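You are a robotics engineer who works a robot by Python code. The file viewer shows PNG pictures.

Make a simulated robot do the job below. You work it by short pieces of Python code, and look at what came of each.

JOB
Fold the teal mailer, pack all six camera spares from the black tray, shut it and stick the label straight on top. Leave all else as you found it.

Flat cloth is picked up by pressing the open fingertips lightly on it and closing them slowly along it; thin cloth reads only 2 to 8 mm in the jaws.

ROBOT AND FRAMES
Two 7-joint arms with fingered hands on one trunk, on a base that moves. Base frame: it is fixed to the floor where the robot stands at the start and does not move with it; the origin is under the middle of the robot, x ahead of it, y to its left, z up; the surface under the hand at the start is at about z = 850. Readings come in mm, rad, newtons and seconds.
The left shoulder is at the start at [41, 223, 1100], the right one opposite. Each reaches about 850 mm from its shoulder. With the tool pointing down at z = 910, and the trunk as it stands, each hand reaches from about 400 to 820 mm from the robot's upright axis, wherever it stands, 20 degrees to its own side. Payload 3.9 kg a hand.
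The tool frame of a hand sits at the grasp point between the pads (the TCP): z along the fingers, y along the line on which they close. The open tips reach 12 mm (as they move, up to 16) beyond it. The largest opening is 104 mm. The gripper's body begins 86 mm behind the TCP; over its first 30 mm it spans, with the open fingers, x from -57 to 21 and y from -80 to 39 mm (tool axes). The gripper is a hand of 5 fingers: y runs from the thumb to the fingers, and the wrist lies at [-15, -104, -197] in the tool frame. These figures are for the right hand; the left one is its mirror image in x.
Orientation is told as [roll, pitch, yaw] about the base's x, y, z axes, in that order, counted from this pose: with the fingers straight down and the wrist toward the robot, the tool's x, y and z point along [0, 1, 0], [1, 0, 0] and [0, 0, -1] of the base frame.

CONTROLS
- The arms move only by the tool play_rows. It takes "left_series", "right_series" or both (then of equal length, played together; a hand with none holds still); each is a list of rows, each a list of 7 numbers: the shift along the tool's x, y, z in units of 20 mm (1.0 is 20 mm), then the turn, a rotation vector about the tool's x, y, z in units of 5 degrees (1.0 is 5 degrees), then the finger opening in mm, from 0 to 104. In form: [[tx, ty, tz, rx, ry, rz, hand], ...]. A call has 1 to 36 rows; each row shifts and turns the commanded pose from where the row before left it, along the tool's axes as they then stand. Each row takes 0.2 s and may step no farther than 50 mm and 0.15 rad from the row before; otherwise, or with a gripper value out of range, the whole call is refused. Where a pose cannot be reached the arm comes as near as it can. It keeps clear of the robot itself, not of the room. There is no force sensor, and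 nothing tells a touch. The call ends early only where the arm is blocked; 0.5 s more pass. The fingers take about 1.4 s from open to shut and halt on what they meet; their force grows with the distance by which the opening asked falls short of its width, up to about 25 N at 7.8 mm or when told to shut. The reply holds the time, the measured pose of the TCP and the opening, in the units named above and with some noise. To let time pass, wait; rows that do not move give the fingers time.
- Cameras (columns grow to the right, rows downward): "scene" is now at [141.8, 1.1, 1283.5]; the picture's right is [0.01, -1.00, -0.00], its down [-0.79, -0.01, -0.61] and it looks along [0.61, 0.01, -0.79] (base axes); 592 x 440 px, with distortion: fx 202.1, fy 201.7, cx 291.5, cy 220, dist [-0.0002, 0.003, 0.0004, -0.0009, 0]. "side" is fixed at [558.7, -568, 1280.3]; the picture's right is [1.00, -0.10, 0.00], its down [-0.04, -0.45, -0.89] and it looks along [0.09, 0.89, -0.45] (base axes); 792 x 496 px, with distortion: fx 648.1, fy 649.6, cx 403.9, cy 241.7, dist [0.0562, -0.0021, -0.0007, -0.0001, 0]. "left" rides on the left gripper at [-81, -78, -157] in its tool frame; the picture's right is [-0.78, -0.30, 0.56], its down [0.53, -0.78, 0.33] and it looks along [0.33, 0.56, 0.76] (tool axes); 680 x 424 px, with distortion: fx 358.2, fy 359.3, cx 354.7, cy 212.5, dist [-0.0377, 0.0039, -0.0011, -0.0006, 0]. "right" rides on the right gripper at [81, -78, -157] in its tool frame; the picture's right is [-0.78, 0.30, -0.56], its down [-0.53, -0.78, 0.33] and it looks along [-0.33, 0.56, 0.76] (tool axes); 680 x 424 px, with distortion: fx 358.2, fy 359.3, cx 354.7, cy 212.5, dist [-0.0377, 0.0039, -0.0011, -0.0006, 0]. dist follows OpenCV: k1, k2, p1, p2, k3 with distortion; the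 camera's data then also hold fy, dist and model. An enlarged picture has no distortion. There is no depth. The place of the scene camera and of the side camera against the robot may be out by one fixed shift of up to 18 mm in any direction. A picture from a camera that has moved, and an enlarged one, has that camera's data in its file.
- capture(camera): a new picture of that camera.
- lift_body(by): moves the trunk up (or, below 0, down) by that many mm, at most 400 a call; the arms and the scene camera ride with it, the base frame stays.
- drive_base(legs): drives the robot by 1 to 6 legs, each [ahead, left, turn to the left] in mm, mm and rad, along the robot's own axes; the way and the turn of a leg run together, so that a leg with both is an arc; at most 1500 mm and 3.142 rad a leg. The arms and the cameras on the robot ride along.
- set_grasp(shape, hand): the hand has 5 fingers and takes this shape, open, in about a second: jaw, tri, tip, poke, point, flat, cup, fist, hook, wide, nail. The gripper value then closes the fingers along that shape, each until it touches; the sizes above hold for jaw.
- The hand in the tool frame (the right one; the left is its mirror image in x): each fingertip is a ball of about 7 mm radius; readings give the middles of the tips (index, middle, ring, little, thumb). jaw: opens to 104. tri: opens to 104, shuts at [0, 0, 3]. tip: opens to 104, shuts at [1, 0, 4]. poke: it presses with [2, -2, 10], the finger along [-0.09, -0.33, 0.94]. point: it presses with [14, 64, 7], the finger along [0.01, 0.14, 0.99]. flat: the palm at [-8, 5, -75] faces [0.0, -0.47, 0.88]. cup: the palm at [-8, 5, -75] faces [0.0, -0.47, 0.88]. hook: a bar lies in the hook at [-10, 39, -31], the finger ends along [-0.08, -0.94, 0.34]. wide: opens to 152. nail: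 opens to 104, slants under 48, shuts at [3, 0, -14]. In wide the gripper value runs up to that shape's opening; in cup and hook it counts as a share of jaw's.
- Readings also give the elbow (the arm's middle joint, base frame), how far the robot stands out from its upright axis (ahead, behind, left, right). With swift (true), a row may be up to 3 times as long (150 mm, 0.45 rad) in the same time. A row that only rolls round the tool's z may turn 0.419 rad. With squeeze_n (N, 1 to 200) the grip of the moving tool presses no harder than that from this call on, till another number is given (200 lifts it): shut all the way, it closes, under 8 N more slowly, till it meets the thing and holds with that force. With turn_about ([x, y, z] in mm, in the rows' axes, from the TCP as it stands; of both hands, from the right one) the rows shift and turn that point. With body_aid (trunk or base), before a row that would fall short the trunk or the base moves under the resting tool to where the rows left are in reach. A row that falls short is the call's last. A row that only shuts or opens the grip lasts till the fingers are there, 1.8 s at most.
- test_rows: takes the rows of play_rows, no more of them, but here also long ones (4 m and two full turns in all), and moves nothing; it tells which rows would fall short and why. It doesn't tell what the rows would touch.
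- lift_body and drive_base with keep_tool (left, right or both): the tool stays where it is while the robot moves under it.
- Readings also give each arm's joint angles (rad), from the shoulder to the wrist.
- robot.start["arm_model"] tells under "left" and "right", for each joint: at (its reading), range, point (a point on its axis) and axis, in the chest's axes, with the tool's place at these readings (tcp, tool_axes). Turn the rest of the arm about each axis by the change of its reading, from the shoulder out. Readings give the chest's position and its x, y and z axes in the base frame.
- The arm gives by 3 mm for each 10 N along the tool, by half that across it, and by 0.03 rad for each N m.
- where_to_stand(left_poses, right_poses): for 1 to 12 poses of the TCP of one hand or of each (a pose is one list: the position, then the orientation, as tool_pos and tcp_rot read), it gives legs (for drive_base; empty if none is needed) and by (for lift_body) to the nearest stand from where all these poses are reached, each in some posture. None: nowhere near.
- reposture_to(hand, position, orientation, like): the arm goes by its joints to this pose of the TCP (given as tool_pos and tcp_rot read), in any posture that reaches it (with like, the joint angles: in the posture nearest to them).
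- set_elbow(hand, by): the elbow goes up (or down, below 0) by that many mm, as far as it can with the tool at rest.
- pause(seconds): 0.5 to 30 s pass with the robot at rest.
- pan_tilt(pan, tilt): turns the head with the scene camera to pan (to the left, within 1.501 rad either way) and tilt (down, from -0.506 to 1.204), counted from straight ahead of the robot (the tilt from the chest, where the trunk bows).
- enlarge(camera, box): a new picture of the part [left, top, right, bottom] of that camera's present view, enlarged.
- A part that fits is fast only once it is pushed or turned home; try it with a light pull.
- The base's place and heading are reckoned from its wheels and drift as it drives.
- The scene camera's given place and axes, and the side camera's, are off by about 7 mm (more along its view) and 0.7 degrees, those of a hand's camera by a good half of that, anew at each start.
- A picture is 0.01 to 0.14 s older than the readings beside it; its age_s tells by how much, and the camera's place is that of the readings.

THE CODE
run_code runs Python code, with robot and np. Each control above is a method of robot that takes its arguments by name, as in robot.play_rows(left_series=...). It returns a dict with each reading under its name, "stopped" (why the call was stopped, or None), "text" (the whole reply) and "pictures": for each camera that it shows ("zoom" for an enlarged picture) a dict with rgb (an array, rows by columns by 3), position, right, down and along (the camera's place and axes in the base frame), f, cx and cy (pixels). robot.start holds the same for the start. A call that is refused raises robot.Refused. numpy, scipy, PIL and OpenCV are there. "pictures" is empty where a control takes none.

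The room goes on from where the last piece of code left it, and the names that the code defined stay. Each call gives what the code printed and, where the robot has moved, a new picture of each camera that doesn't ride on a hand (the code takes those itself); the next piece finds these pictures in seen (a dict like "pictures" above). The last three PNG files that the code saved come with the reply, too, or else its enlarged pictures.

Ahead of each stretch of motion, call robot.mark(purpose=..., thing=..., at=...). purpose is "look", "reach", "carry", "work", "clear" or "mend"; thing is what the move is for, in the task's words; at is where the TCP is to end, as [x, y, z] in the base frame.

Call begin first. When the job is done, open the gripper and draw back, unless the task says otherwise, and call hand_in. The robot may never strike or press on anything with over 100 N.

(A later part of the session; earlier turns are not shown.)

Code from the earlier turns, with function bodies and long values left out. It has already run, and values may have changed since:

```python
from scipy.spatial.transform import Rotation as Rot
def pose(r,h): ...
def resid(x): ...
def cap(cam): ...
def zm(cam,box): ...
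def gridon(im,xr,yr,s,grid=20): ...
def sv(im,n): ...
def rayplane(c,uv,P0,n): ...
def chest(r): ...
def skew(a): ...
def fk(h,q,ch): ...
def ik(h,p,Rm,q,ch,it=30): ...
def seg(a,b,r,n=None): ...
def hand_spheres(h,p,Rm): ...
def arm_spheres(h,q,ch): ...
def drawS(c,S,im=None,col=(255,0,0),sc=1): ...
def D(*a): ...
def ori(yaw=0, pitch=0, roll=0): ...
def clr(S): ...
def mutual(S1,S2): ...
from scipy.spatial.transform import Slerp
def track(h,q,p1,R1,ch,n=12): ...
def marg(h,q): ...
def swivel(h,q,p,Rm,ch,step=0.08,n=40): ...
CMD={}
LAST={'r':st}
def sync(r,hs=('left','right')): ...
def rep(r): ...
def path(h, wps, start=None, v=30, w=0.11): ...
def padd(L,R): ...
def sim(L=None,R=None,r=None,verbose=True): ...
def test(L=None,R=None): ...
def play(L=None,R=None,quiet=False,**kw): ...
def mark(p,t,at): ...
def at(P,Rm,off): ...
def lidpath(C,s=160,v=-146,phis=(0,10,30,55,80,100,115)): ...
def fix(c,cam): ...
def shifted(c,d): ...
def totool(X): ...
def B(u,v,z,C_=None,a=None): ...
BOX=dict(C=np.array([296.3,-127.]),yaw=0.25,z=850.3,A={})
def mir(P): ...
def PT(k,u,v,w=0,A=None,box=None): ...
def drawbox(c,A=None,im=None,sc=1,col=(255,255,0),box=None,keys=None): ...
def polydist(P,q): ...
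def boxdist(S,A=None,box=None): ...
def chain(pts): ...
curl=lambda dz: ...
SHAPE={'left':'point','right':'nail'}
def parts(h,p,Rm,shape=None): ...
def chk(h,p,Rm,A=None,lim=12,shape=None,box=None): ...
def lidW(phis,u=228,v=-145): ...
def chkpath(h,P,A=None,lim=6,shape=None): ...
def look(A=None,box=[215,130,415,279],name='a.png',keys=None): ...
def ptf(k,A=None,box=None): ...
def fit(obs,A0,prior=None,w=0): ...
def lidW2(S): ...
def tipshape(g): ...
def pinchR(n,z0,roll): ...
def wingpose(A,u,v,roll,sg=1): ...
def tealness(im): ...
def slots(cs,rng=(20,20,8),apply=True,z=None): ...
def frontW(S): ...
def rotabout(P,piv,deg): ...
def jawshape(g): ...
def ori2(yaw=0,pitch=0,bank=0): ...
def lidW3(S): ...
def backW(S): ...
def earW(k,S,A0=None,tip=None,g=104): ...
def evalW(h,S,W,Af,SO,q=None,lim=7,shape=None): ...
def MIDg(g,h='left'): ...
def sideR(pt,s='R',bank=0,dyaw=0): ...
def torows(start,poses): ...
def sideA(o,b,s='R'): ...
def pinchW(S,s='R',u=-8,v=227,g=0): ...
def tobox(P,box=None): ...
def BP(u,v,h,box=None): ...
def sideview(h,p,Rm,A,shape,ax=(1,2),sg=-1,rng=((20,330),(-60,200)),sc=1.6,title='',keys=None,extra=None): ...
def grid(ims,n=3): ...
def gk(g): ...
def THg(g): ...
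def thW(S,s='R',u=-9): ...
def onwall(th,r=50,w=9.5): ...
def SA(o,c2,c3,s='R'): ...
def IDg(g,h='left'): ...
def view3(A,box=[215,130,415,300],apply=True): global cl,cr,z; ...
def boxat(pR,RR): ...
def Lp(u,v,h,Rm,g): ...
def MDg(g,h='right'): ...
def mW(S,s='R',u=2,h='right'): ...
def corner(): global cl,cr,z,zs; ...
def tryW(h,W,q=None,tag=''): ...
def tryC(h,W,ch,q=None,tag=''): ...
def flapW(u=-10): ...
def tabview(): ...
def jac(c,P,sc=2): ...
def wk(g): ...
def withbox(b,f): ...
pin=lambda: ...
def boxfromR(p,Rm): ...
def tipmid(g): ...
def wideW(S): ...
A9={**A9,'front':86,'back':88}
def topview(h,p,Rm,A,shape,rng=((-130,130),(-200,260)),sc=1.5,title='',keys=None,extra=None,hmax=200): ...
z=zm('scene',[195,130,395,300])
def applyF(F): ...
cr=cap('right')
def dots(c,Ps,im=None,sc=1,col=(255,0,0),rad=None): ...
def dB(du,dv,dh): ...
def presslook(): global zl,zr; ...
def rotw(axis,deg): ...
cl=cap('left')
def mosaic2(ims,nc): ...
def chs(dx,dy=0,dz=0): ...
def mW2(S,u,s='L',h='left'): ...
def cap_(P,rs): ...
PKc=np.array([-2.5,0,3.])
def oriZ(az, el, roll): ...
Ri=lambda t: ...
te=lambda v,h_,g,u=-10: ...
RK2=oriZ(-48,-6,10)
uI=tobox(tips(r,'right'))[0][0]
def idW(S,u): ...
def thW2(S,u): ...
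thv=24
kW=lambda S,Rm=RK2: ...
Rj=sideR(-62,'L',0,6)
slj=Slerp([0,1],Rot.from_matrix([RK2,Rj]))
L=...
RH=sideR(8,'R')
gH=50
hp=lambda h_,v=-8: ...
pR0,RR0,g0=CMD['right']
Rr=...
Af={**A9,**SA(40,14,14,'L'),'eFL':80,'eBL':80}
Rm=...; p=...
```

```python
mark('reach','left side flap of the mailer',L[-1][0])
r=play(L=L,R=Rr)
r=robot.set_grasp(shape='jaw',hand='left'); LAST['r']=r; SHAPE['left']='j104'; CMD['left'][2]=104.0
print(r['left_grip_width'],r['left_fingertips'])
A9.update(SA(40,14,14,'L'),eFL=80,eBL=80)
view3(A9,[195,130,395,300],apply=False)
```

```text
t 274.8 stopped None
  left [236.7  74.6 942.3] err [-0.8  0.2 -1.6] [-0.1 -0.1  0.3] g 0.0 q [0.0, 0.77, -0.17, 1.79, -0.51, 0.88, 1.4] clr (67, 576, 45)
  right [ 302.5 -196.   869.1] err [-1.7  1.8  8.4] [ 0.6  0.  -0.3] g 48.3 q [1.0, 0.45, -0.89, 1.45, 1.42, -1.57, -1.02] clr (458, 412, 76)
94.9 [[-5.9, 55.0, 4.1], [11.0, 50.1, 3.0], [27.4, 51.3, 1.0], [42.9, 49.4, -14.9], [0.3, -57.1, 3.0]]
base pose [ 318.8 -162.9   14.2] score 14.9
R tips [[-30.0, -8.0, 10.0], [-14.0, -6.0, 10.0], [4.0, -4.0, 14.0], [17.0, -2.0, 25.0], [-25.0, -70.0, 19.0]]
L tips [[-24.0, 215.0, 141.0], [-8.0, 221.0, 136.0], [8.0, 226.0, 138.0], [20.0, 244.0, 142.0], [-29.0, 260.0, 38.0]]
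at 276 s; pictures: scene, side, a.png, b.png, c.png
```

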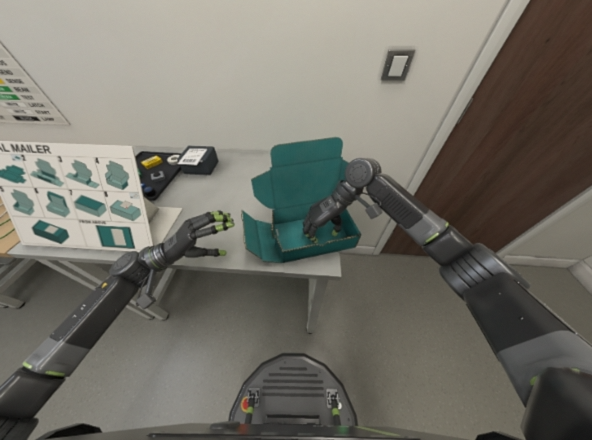

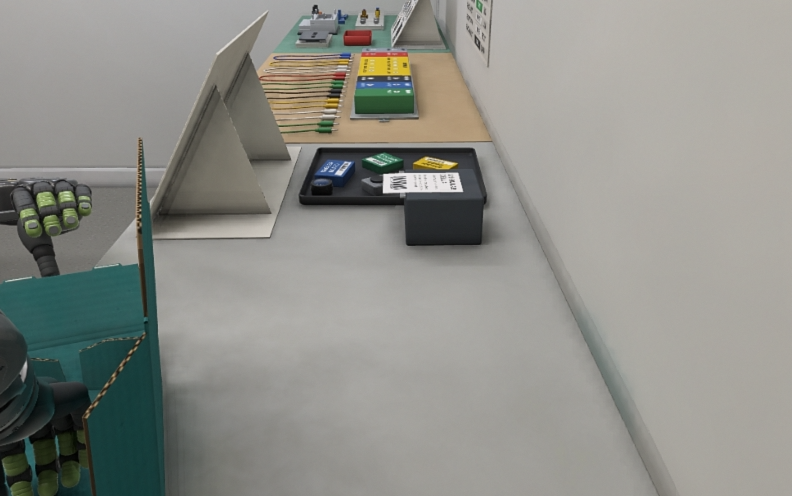

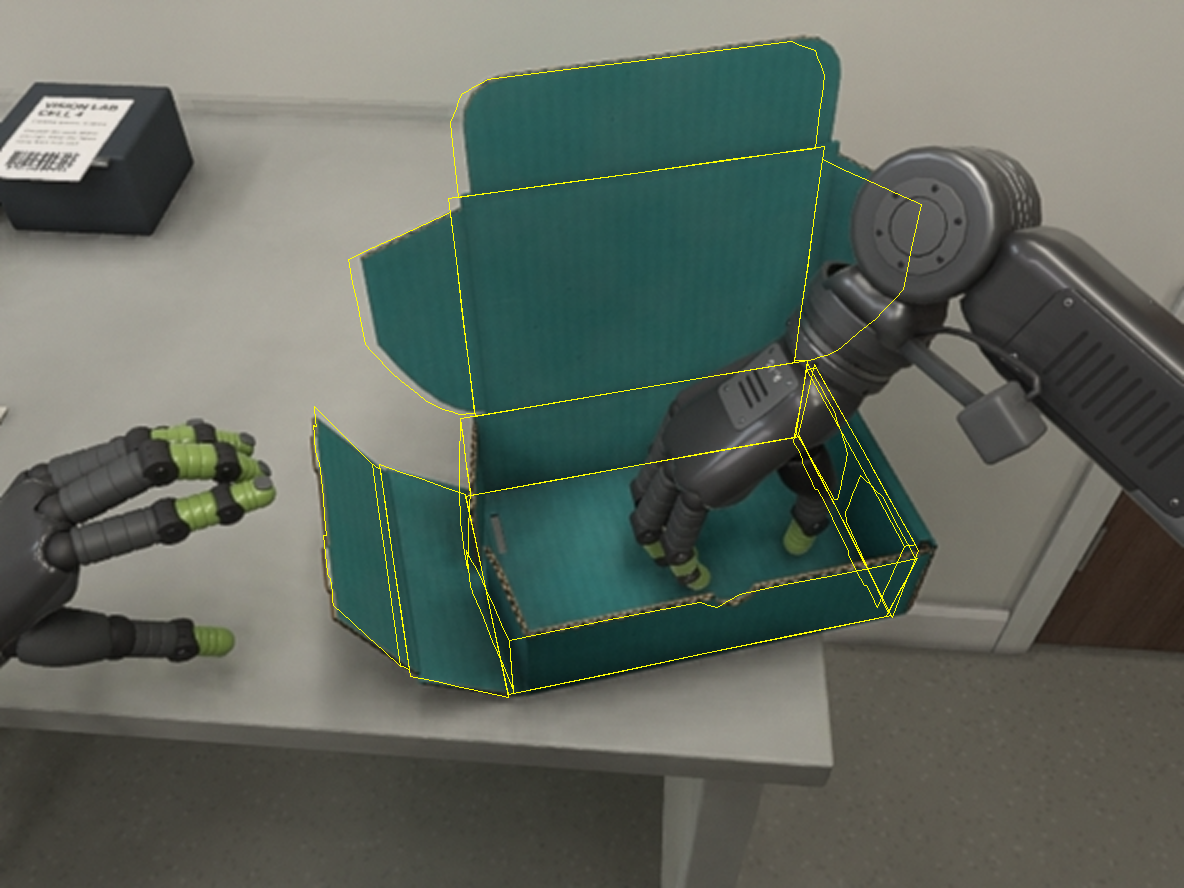

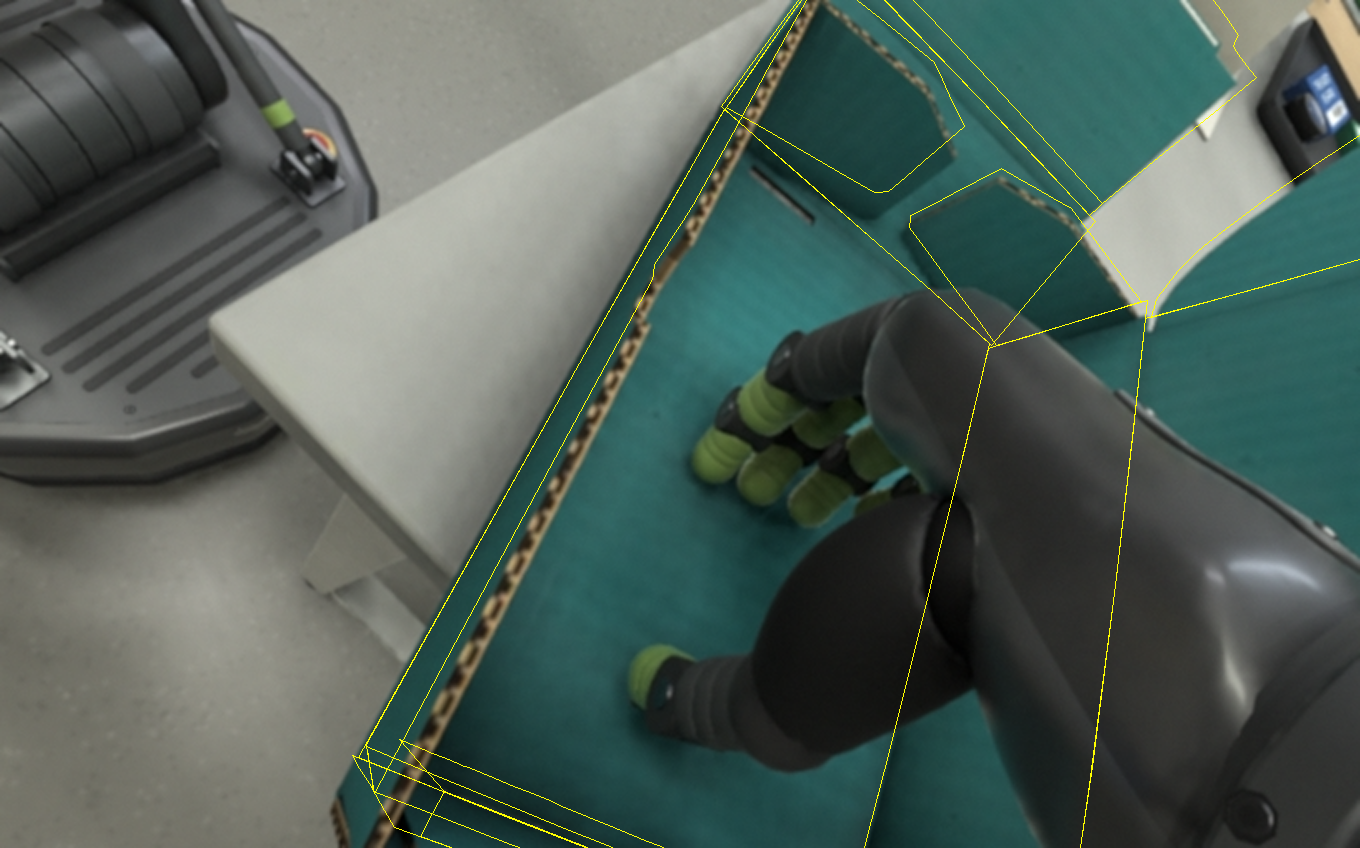

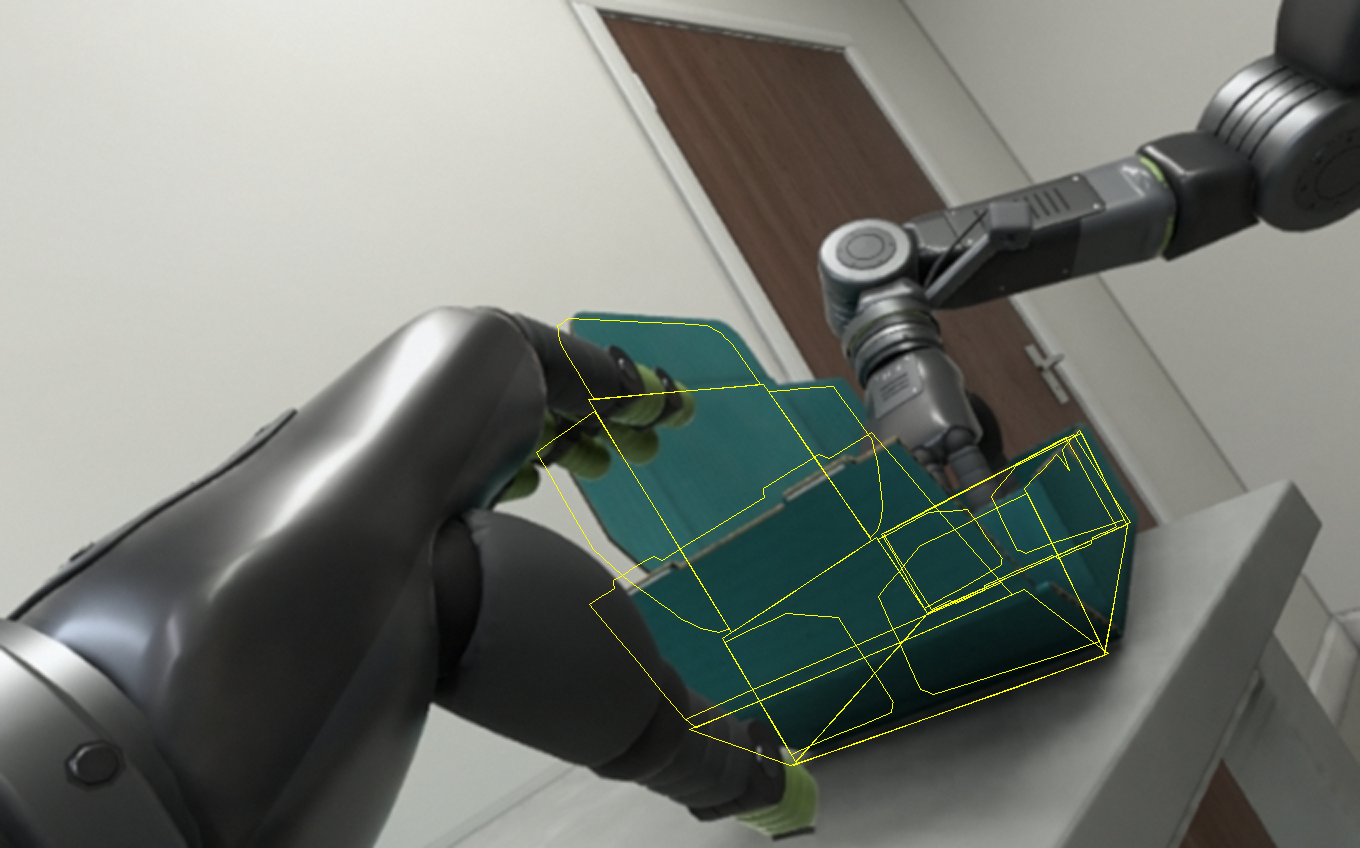

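```python
BOX.update(C=np.array([318.8,-162.9]),yaw=14.2)
O=[(z,2,[('iL',68,247,316,417),('iL',-68,247,336,619),('oL',-75,177.7,424,683),('base',-73.5,112,527,690),('front',-138.5,110.3,526,633),('lid',282.5,-101.3,838,142),('lid',282.5,101.3,461,195),('wL',256,156.5,361,258),('base',-73.5,-113.3,907,612),('eFL',-120.5,179,486,550)]),
   (cr,2,[('iL',68,247,1240,84),('eBL',120.5,179,1000,180),('eFL',-120.5,179,955,155),('eBL',136.5,110.3,1140,312)]),(cl,2,[('iL',-68,247,898,437),('oL',-75,177.7,1043,582),('base',-73.5,112,1122,640)])]
F=fit(O,{'dx':0,'dy':0,'dz':1,'dyaw':0,'back':85,'lid':-2,'front':85,'oL':35,'sL':12,'iL':15,'eFL':78,'eBL':78},prior={'back':3})
A9.update(applyF(F)); print(BOX)
def rollpt(al,c,r=42,w=8.6):
    a=np.radians([al,al+c/2,al+c]); P=np.array([113.3,0])+64.4*np.array([np.cos(a[0]),np.sin(a[0])])+6.6*np.array([np.cos(a[1]),np.sin(a[1])])+r*np.array([np.cos(a[2]),np.sin(a[2])])+w*np.array([np.sin(a[2]),-np.cos(a[2])]); return P.round(0)
for al,c in ((33,27),(50,38),(70,45),(85,50),(88,70),(88,90),(88,112),(87,135),(87,158),(90,180)): print(al,c,rollpt(al,c),rollpt(al,c,36))
```

```text
{'dx': -1.9, 'dy': 0.1, 'dz': 1.4, 'dyaw': 0.2, 'back': 83.4, 'lid': 0.8, 'front': 88.4, 'oL': 36.3, 'sL': 6.9, 'iL': 20.6, 'eFL': 82.6, 'eBL': 82.4} rms 1.04 max 3.2
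{'C': array([ 316.9, -162.8]), 'yaw': 14.399999999999999, 'z': 850.8, 'A': {'wR': 30.7, 'back': 64, 'lid': 0.1, 'front': 74, 'eBR': 67, 'eFR': 67}}
33 27 [200.  72.] [197.  67.]
50 38 [167.  97.] [167.  91.]
70 45 [125. 109.] [128. 103.]
85 50 [ 93. 106.] [ 97. 102.]
88 70 [76. 94.] [82. 91.]
88 90 [69. 79.] [75. 79.]
88 112 [68. 62.] [73. 64.]
87 135 [74. 45.] [78. 49.]
87 158 [85. 31.] [87. 37.]
90 180 [98. 22.] [98. 28.]
at 276 s; pictures: none, as the robot has not moved
```

```python
gR=36
SR_=[(232,76,-56,gR,3,5),(201,71,-56,gR,2,3),(167,93,-58,gR,0,3),(126,106,-58,gR,0,3),(97,104,-54,gR,0,3),(86,94,-43,gR,0,2),(79,79,-29,gR,0,3),(74.5,62,-15,gR,0,3),(73,44,-5,gR,0,3),(73,27,0,gR,0,3)]
W=mW2(SR_,-3)
L=path('left',W); sim(L)
rr=LAST['r']; pR,RRr=pose(rr,'right'); SOR=np.vstack([arm_spheres('right',np.array(rr['right_joint angles']),chest(rr))]+list(parts('right',pR,RRr,'j50').values()))
AA=[(36,7,20),(36,7,20),(50,14,24),(70,18,27),(85,22,28),(90,30,36),(90,42,48),(90,52,60),(90,62,72),(90,68,80)]
for s,(p,Rm,g,n),a in zip(SR_,W,AA):
    print(s[:3],'thumb',tobox(p+Rm@THg(g)).round(0),chk('left',p,Rm,{**A9,**SA(*a,'L'),'eFL':88,'eBL':88},3,gk(g)),mutual(np.vstack(list(parts('left',p,Rm,gk(g)).values())),SOR))
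test(L)
```

```text
sim rows 31 card,wall,table,jointmargin,err {'left': [37.0, 487.0, 4.0, 0.14, 0.0], 'right': [459.0, 412.0, 77.0, 0.44, 0.0]} mutual 58
(232, 76, -56) thumb [[-16. 261.  35.]] [] 194
(201, 71, -56) thumb [[-15. 230.  30.]] [] 163
(167, 93, -58) thumb [[-14. 195.  51.]] ['index[18/18]-iL 0', 'mid[20/20]-iL -0', 'ring[17/17]-iL 3'] 134
(126, 106, -58) thumb [[-14. 154.  64.]] ['index[18/18]-iL -0', 'mid[20/20]-iL -1'] 100
(97, 104, -54) thumb [[-14. 128.  64.]] ['index[18/18]-iL 2', 'mid[20/20]-iL 1', 'thumb[20/20]-oL -0', 'thumb[20/20]-sL -0'] 72
(86, 94, -43) thumb [[-14. 124.  60.]] ['thumb[20/20]-oL 1', 'thumb[20/20]-sL 2'] 58
(79, 79, -29) thumb [[-14. 124.  55.]] ['index[18/18]-iL 2', 'mid[20/20]-iL 1', 'thumb[20/20]-eFL 3', 'thumb[20/20]-oL 1'] 46
(74.5, 62, -15) thumb [[-14. 124.  50.]] ['index[18/18]-iL -2', 'mid[20/20]-iL -2', 'ring[17/17]-iL 2', 'thumb[20/20]-eFL 2', 'thumb[20/20]-oL 1'] 37
(73, 44, -5) thumb [[-14. 124.  41.]] ['index[18/18]-iL -1', 'mid[20/20]-iL -1', 'ring[17/17]-iL 2', 'thumb[20/20]-eFL 2', 'thumb[20/20]-oL 1'] 27
(73, 27, 0) thumb [[-14. 124.  28.]] ['index[18/18]-iL -0', 'mid[20/20]-iL -0', 'ring[17/17]-iL 3', 'thumb[20/20]-eFL 2', 'thumb[20/20]-oL 1'] 19
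every row is in reach
left fingertips at the last pose, as now bent (base frame): [[287.0, -128.0, 876.0], [303.0, -121.0, 876.0], [319.0, -120.0, 879.0], [333.0, -111.0, 897.0], [264.0, -16.0, 878.0]]
at 276 s; pictures: scene, side
```

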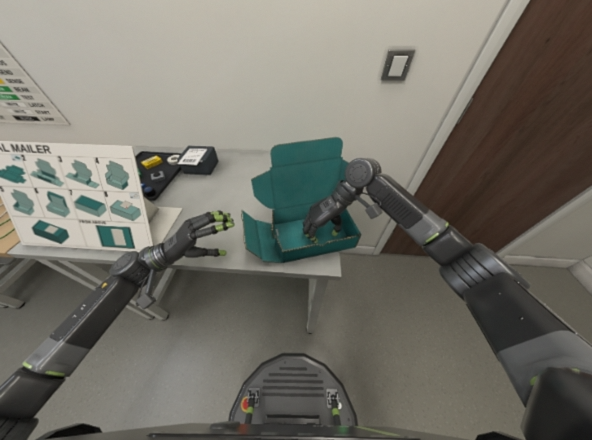

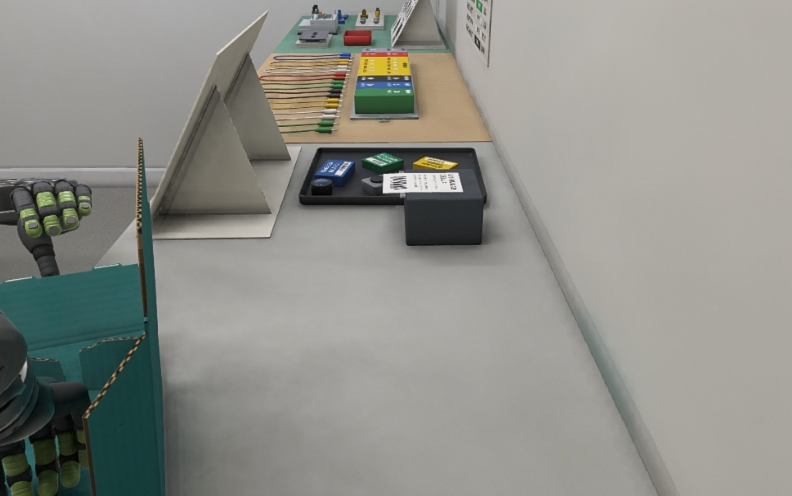

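```python
SR_=[(230,78,-52,gR,8,6),(202,72,-51,gR,8,3),(167,93,-53,gR,5,3),(126,106,-56,gR,2,3),(97,104,-53,gR,0,3),(86,94,-43,gR,0,2),(79,79,-29,gR,0,3)]
W=mW2(SR_,-3)
L=path('left',W); sim(L)
for x in L[2:]: x[2]=gR
L[0][2]=70; L[1][2]=45
mark('work','left side wall of the mailer',L[-1][0])
r=play(L=L)
A9.update(SA(89,40,50,'L'),eFL=88,eBL=88); SHAPE['left']='j36'
view3(A9,[195,130,395,300],apply=False)
```

```text
sim rows 23 card,wall,table,jointmargin,err {'left': [65.0, 500.0, 26.0, 0.6, 0.0], 'right': [459.0, 412.0, 77.0, 0.44, 0.0]} mutual 111
t 281.0 stopped None
  left [278.1 -67.2 920.3] err [ 0.5 -0.5 -0.9] [-0.2  0.   0.1] g 35.9 q [0.92, 0.79, -1.09, 1.83, -1.35, 0.64, 2.4] clr (143, 502, 122)
  right [ 303.3 -196.3  868.2] err [-0.9  1.5  7.5] [ 1.1  0.4 -0.2] g 50.4 q [1.0, 0.45, -0.88, 1.44, 1.42, -1.57, -1.03] clr (459, 411, 77)
base pose [ 313.7 -164.6   11.4] score 9.7
R tips [[-27.0, 4.0, 10.0], [-10.0, 3.0, 9.0], [7.0, 4.0, 13.0], [21.0, 5.0, 25.0], [-22.0, -62.0, 18.0]]
L tips [[-20.0, 78.0, 78.0], [-3.0, 79.0, 78.0], [14.0, 79.0, 81.0], [29.0, 84.0, 94.0], [-14.0, 124.0, 54.0]]
at 281 s; pictures: scene, side, a.png, b.png, c.png
```

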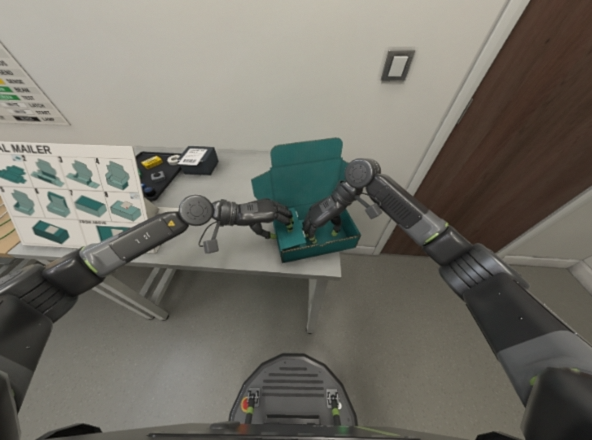

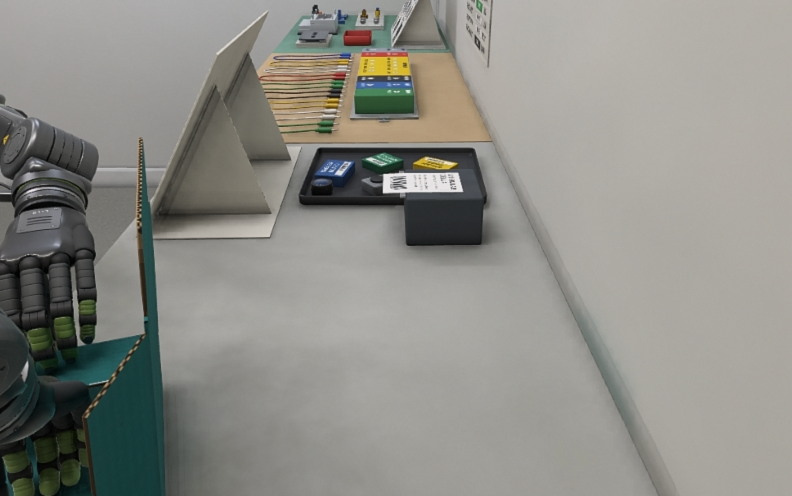

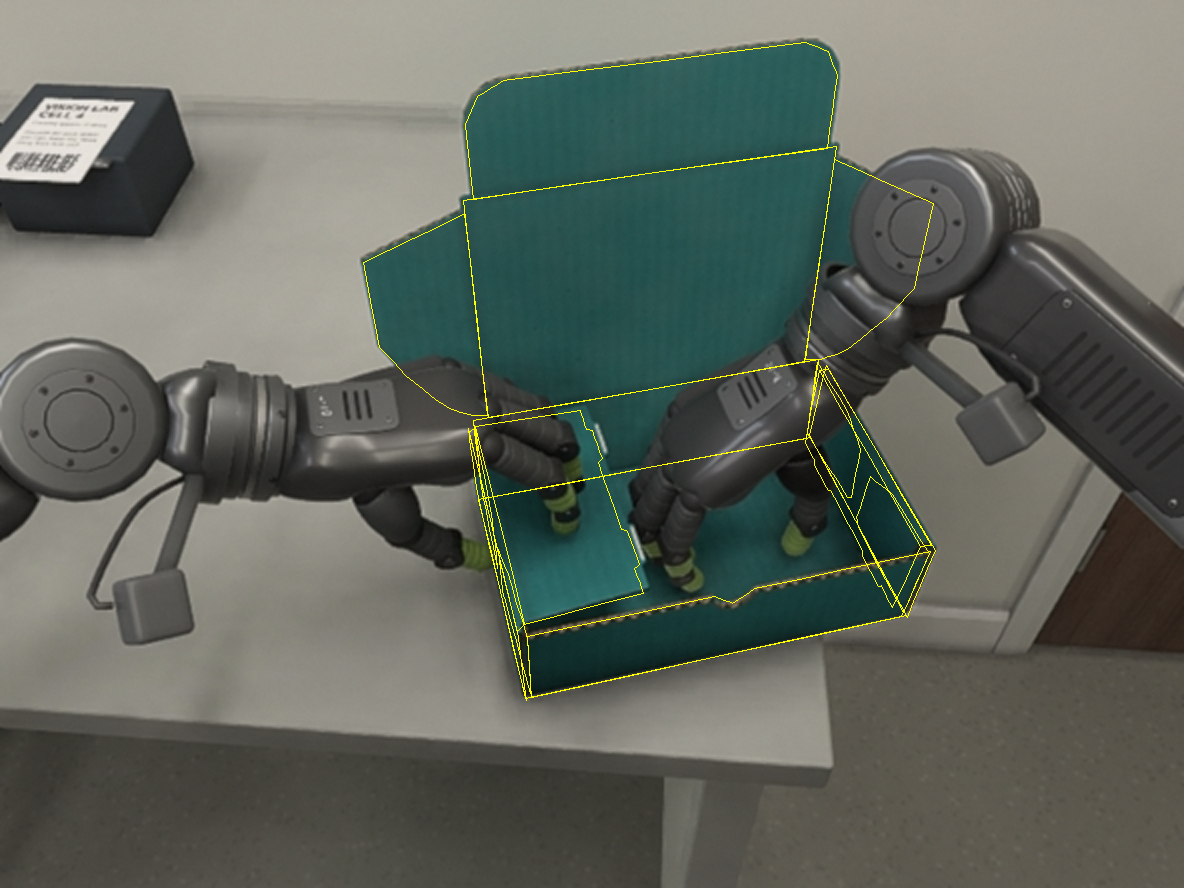

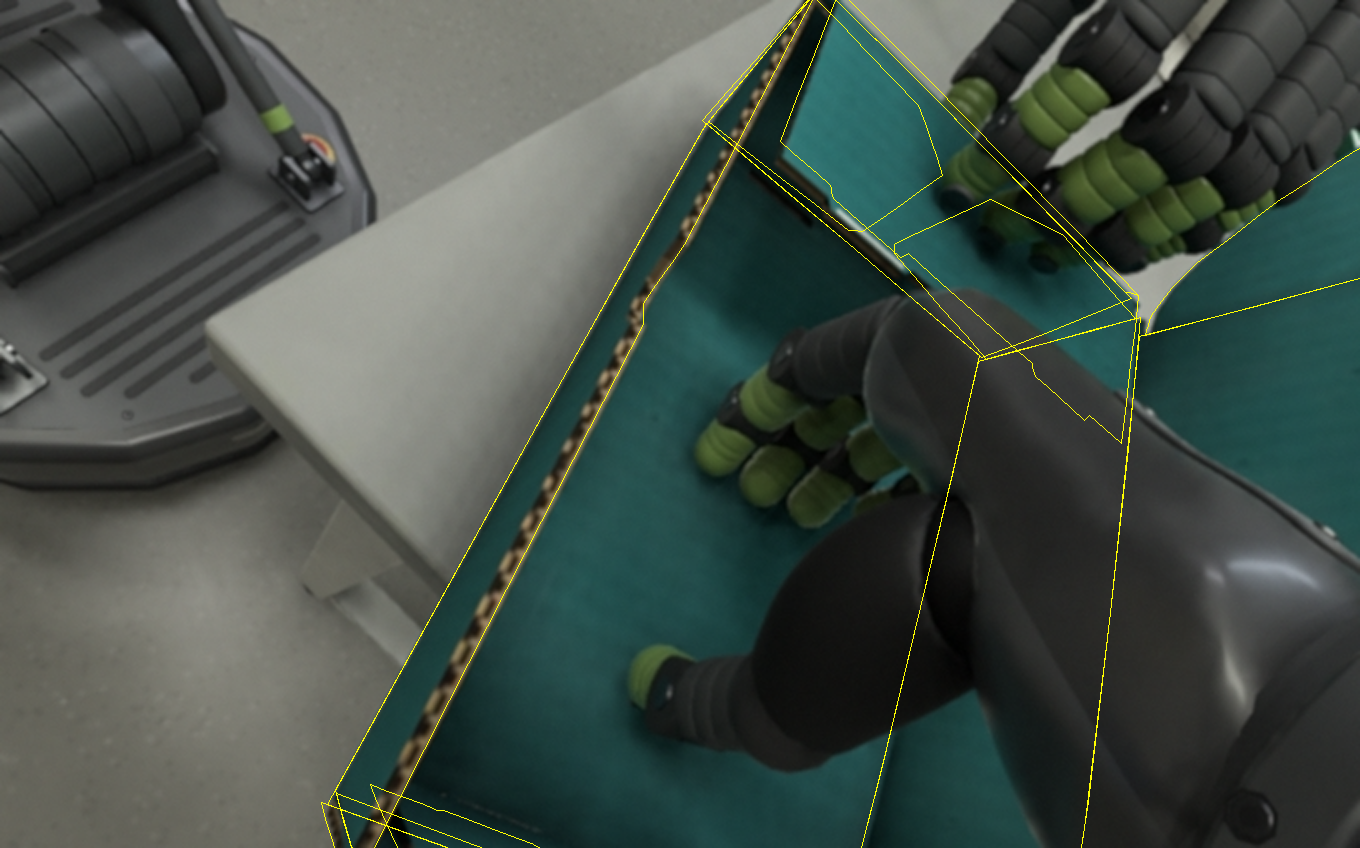

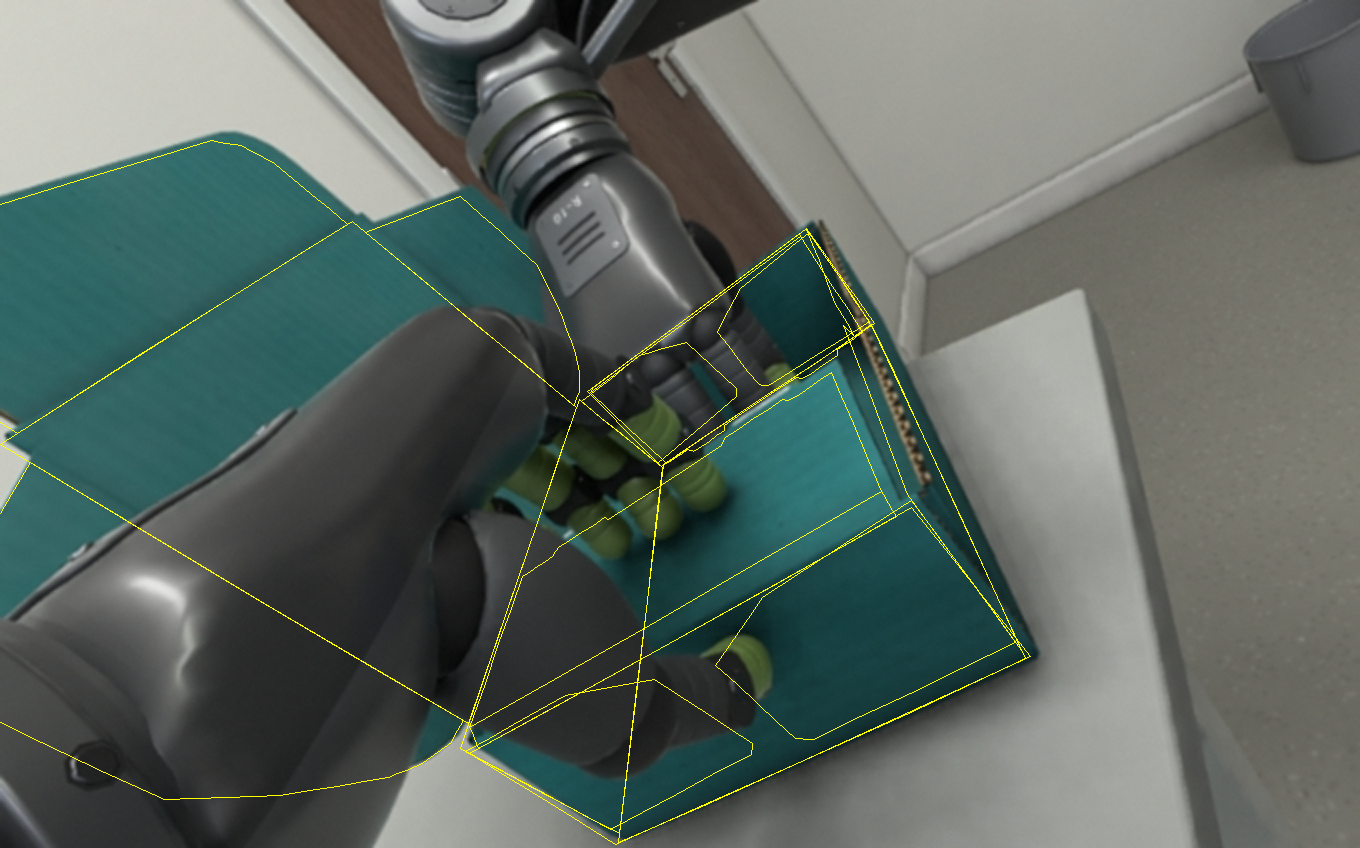

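```python
SR_=[(74.5,62,-15,gR,0,3),(73,44,-5,gR,0,3),(73,27,0,gR,0,3)]
W=mW2(SR_,-3)
L=path('left',W); sim(L); test(L)
mark('work','left side wall of the mailer',L[-1][0])
r=play(L=L)
A9.update(SA(89,65,83,'L'))
view3(A9,[195,130,395,300],apply=False)
```

```text
sim rows 9 card,wall,table,jointmargin,err {'left': [146.0, 487.0, 91.0, 0.14, 0.0], 'right': [459.0, 411.0, 77.0, 0.44, 0.0]} mutual 58
every row is in reach
left fingertips at the last pose, as now bent (base frame): [[279.0, -98.0, 876.0], [295.0, -93.0, 876.0], [311.0, -90.0, 879.0], [327.0, -87.0, 892.0], [272.0, -47.0, 877.0]]
t 283.3 stopped None
  left [280.4 -73.1 882. ] err [ 1.6 -1.7  0.2] [-0.2 -0.3  0.2] g 37.5 q [1.21, 0.6, -1.34, 1.74, -1.74, 0.99, 2.88] clr (152, 487, 93)
  right [ 303.2 -195.9  867.7] err [-1.   1.9  7. ] [ 1.1  0.4 -0.2] g 50.2 q [1.0, 0.45, -0.88, 1.44, 1.42, -1.57, -1.03] clr (459, 411, 77)
base pose [ 306.9 -161.7   14.9] score 7.6
R tips [[-26.0, 3.0, 9.0], [-9.0, 3.0, 9.0], [7.0, 4.0, 13.0], [21.0, 6.0, 24.0], [-22.0, -61.0, 17.0]]
L tips [[-19.0, 70.0, 28.0], [-2.0, 71.0, 28.0], [15.0, 70.0, 30.0], [30.0, 69.0, 44.0], [-14.0, 122.0, 28.0]]
at 283 s; pictures: scene, side, a.png, b.png, c.png
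```

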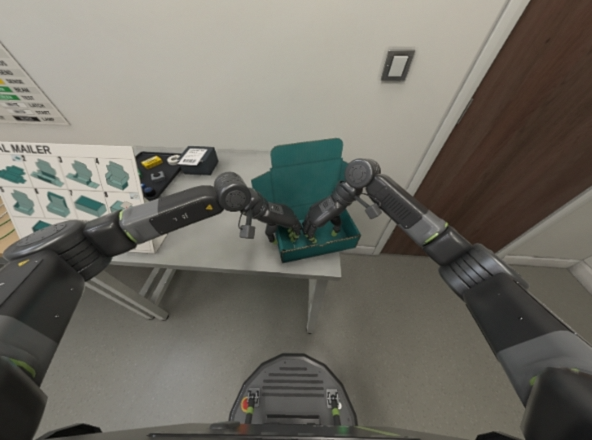

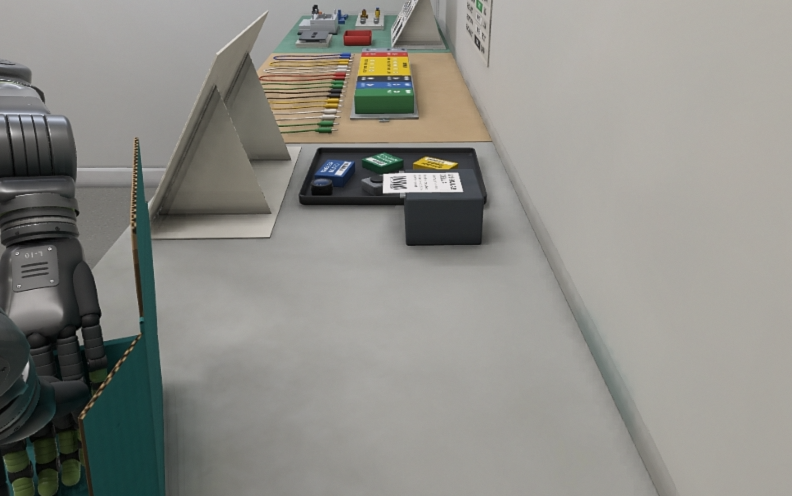

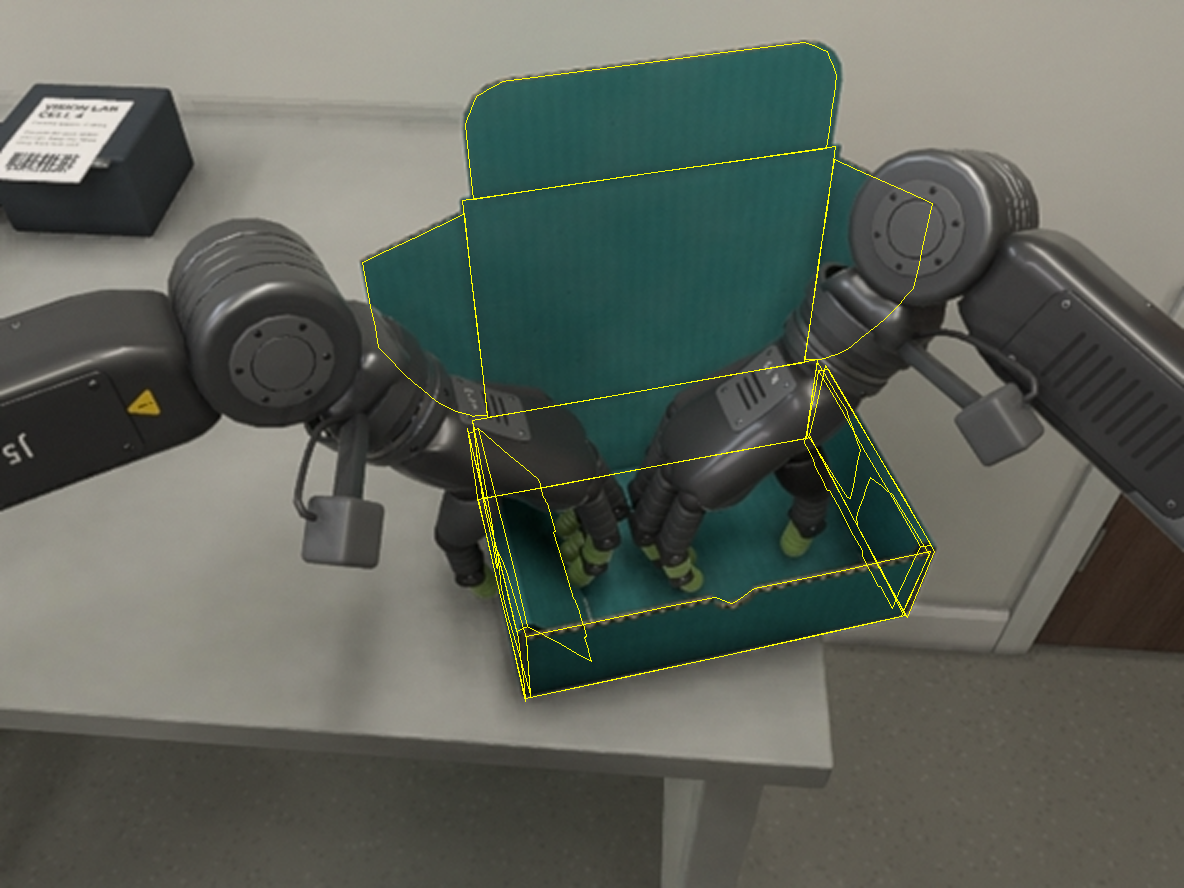

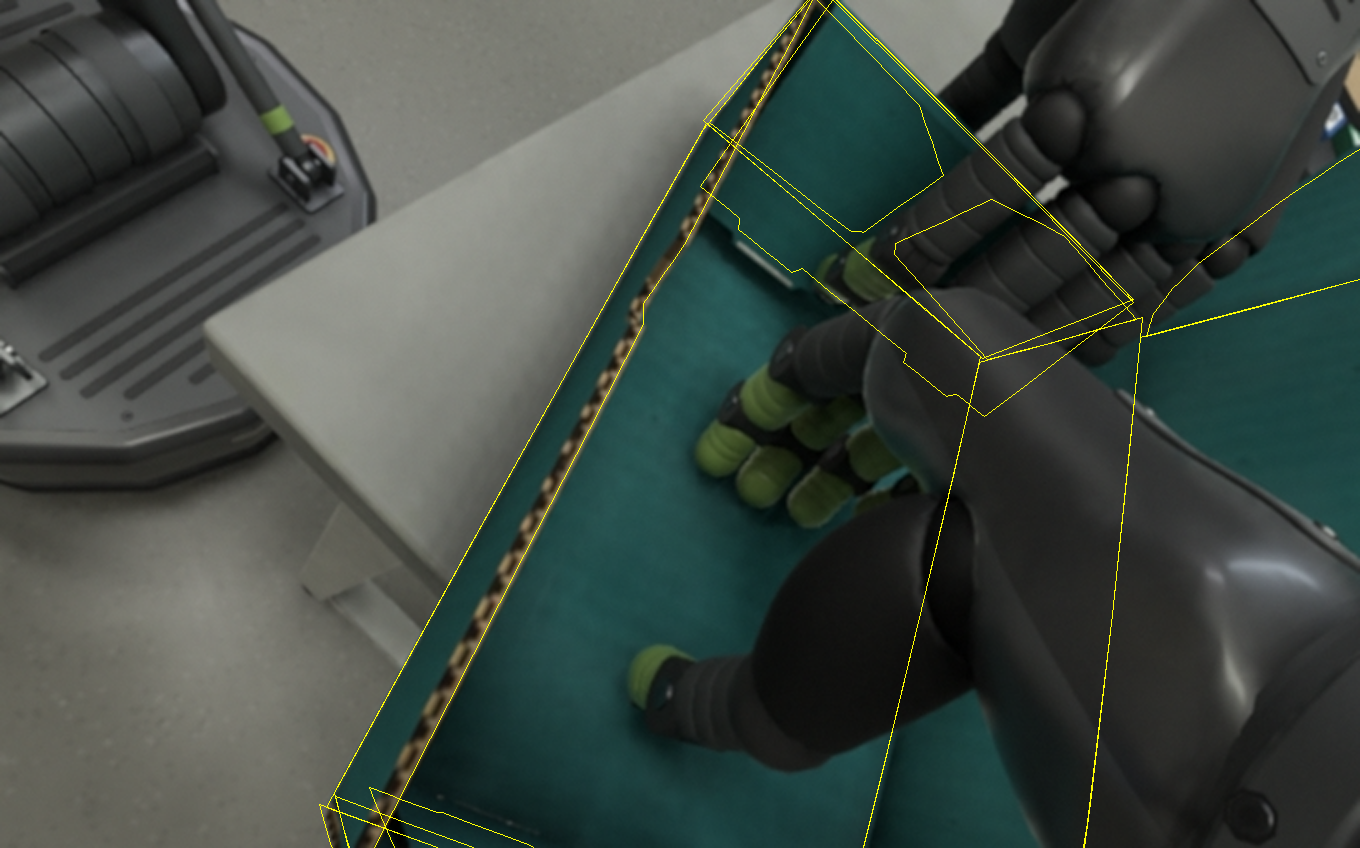

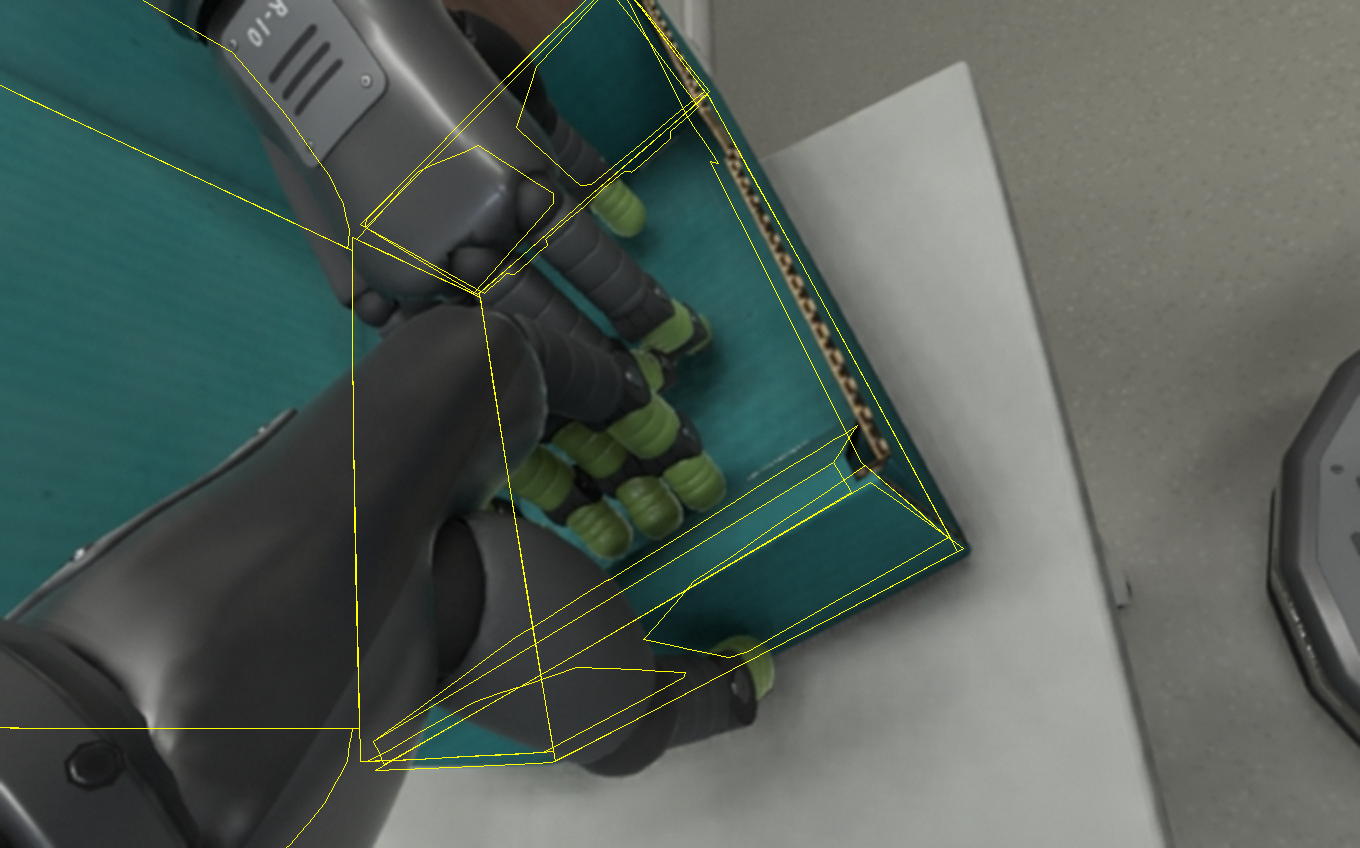

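```python
p0,Rm0,g0=CMD['left']; print(tobox(p0).round(1))
RPL=sideR(3,'L')
L=path('left',[(BP(-14,103,28),sideR(1.5,'L'),18,7),(BP(-14,109.5,24),RPL,0,7),(BP(-14,110,23),RPL,0,8)])
sim(L)
for x in L: x[2]=0.0
mark('work','left side wall of the mailer',L[-1][0])
r=play(L=L)
A9.update(SA(90,72,108,'L'),eFL=90,eBL=90); SHAPE['left']='j6'
view3(A9,[195,130,395,300],apply=False)
```

```text
[[-14.2  98.   31. ]]
sim rows 22 card,wall,table,jointmargin,err {'left': [151.0, 487.0, 82.0, 0.13, 0.1], 'right': [459.0, 411.0, 77.0, 0.44, 0.0]} mutual 58
t 288.2 stopped None
  left [276.2 -63.6 875.8] err [ 0.2 -3.9  2. ] [-0.6 -0.5  0.1] g 24.3 q [1.22, 0.61, -1.35, 1.74, -1.74, 1.02, 2.88] clr (152, 489, 87)
  right [ 303.2 -196.1  867.7] err [-1.   1.7  7. ] [ 1.1  0.3 -0.2] g 50.2 q [1.0, 0.45, -0.88, 1.44, 1.42, -1.57, -1.03] clr (459, 411, 77)
base pose [ 307.4 -161.2   14.8] score 8.7
R tips [[-26.0, 3.0, 9.0], [-9.0, 3.0, 9.0], [7.0, 4.0, 13.0], [21.0, 6.0, 25.0], [-22.0, -61.0, 17.0]]
L tips [[-20.0, 88.0, 21.0], [-5.0, 88.0, 22.0], [14.0, 89.0, 26.0], [28.0, 88.0, 36.0], [-15.0, 122.0, 24.0]]
at 288 s; pictures: scene, side, a.png, b.png, c.png
```

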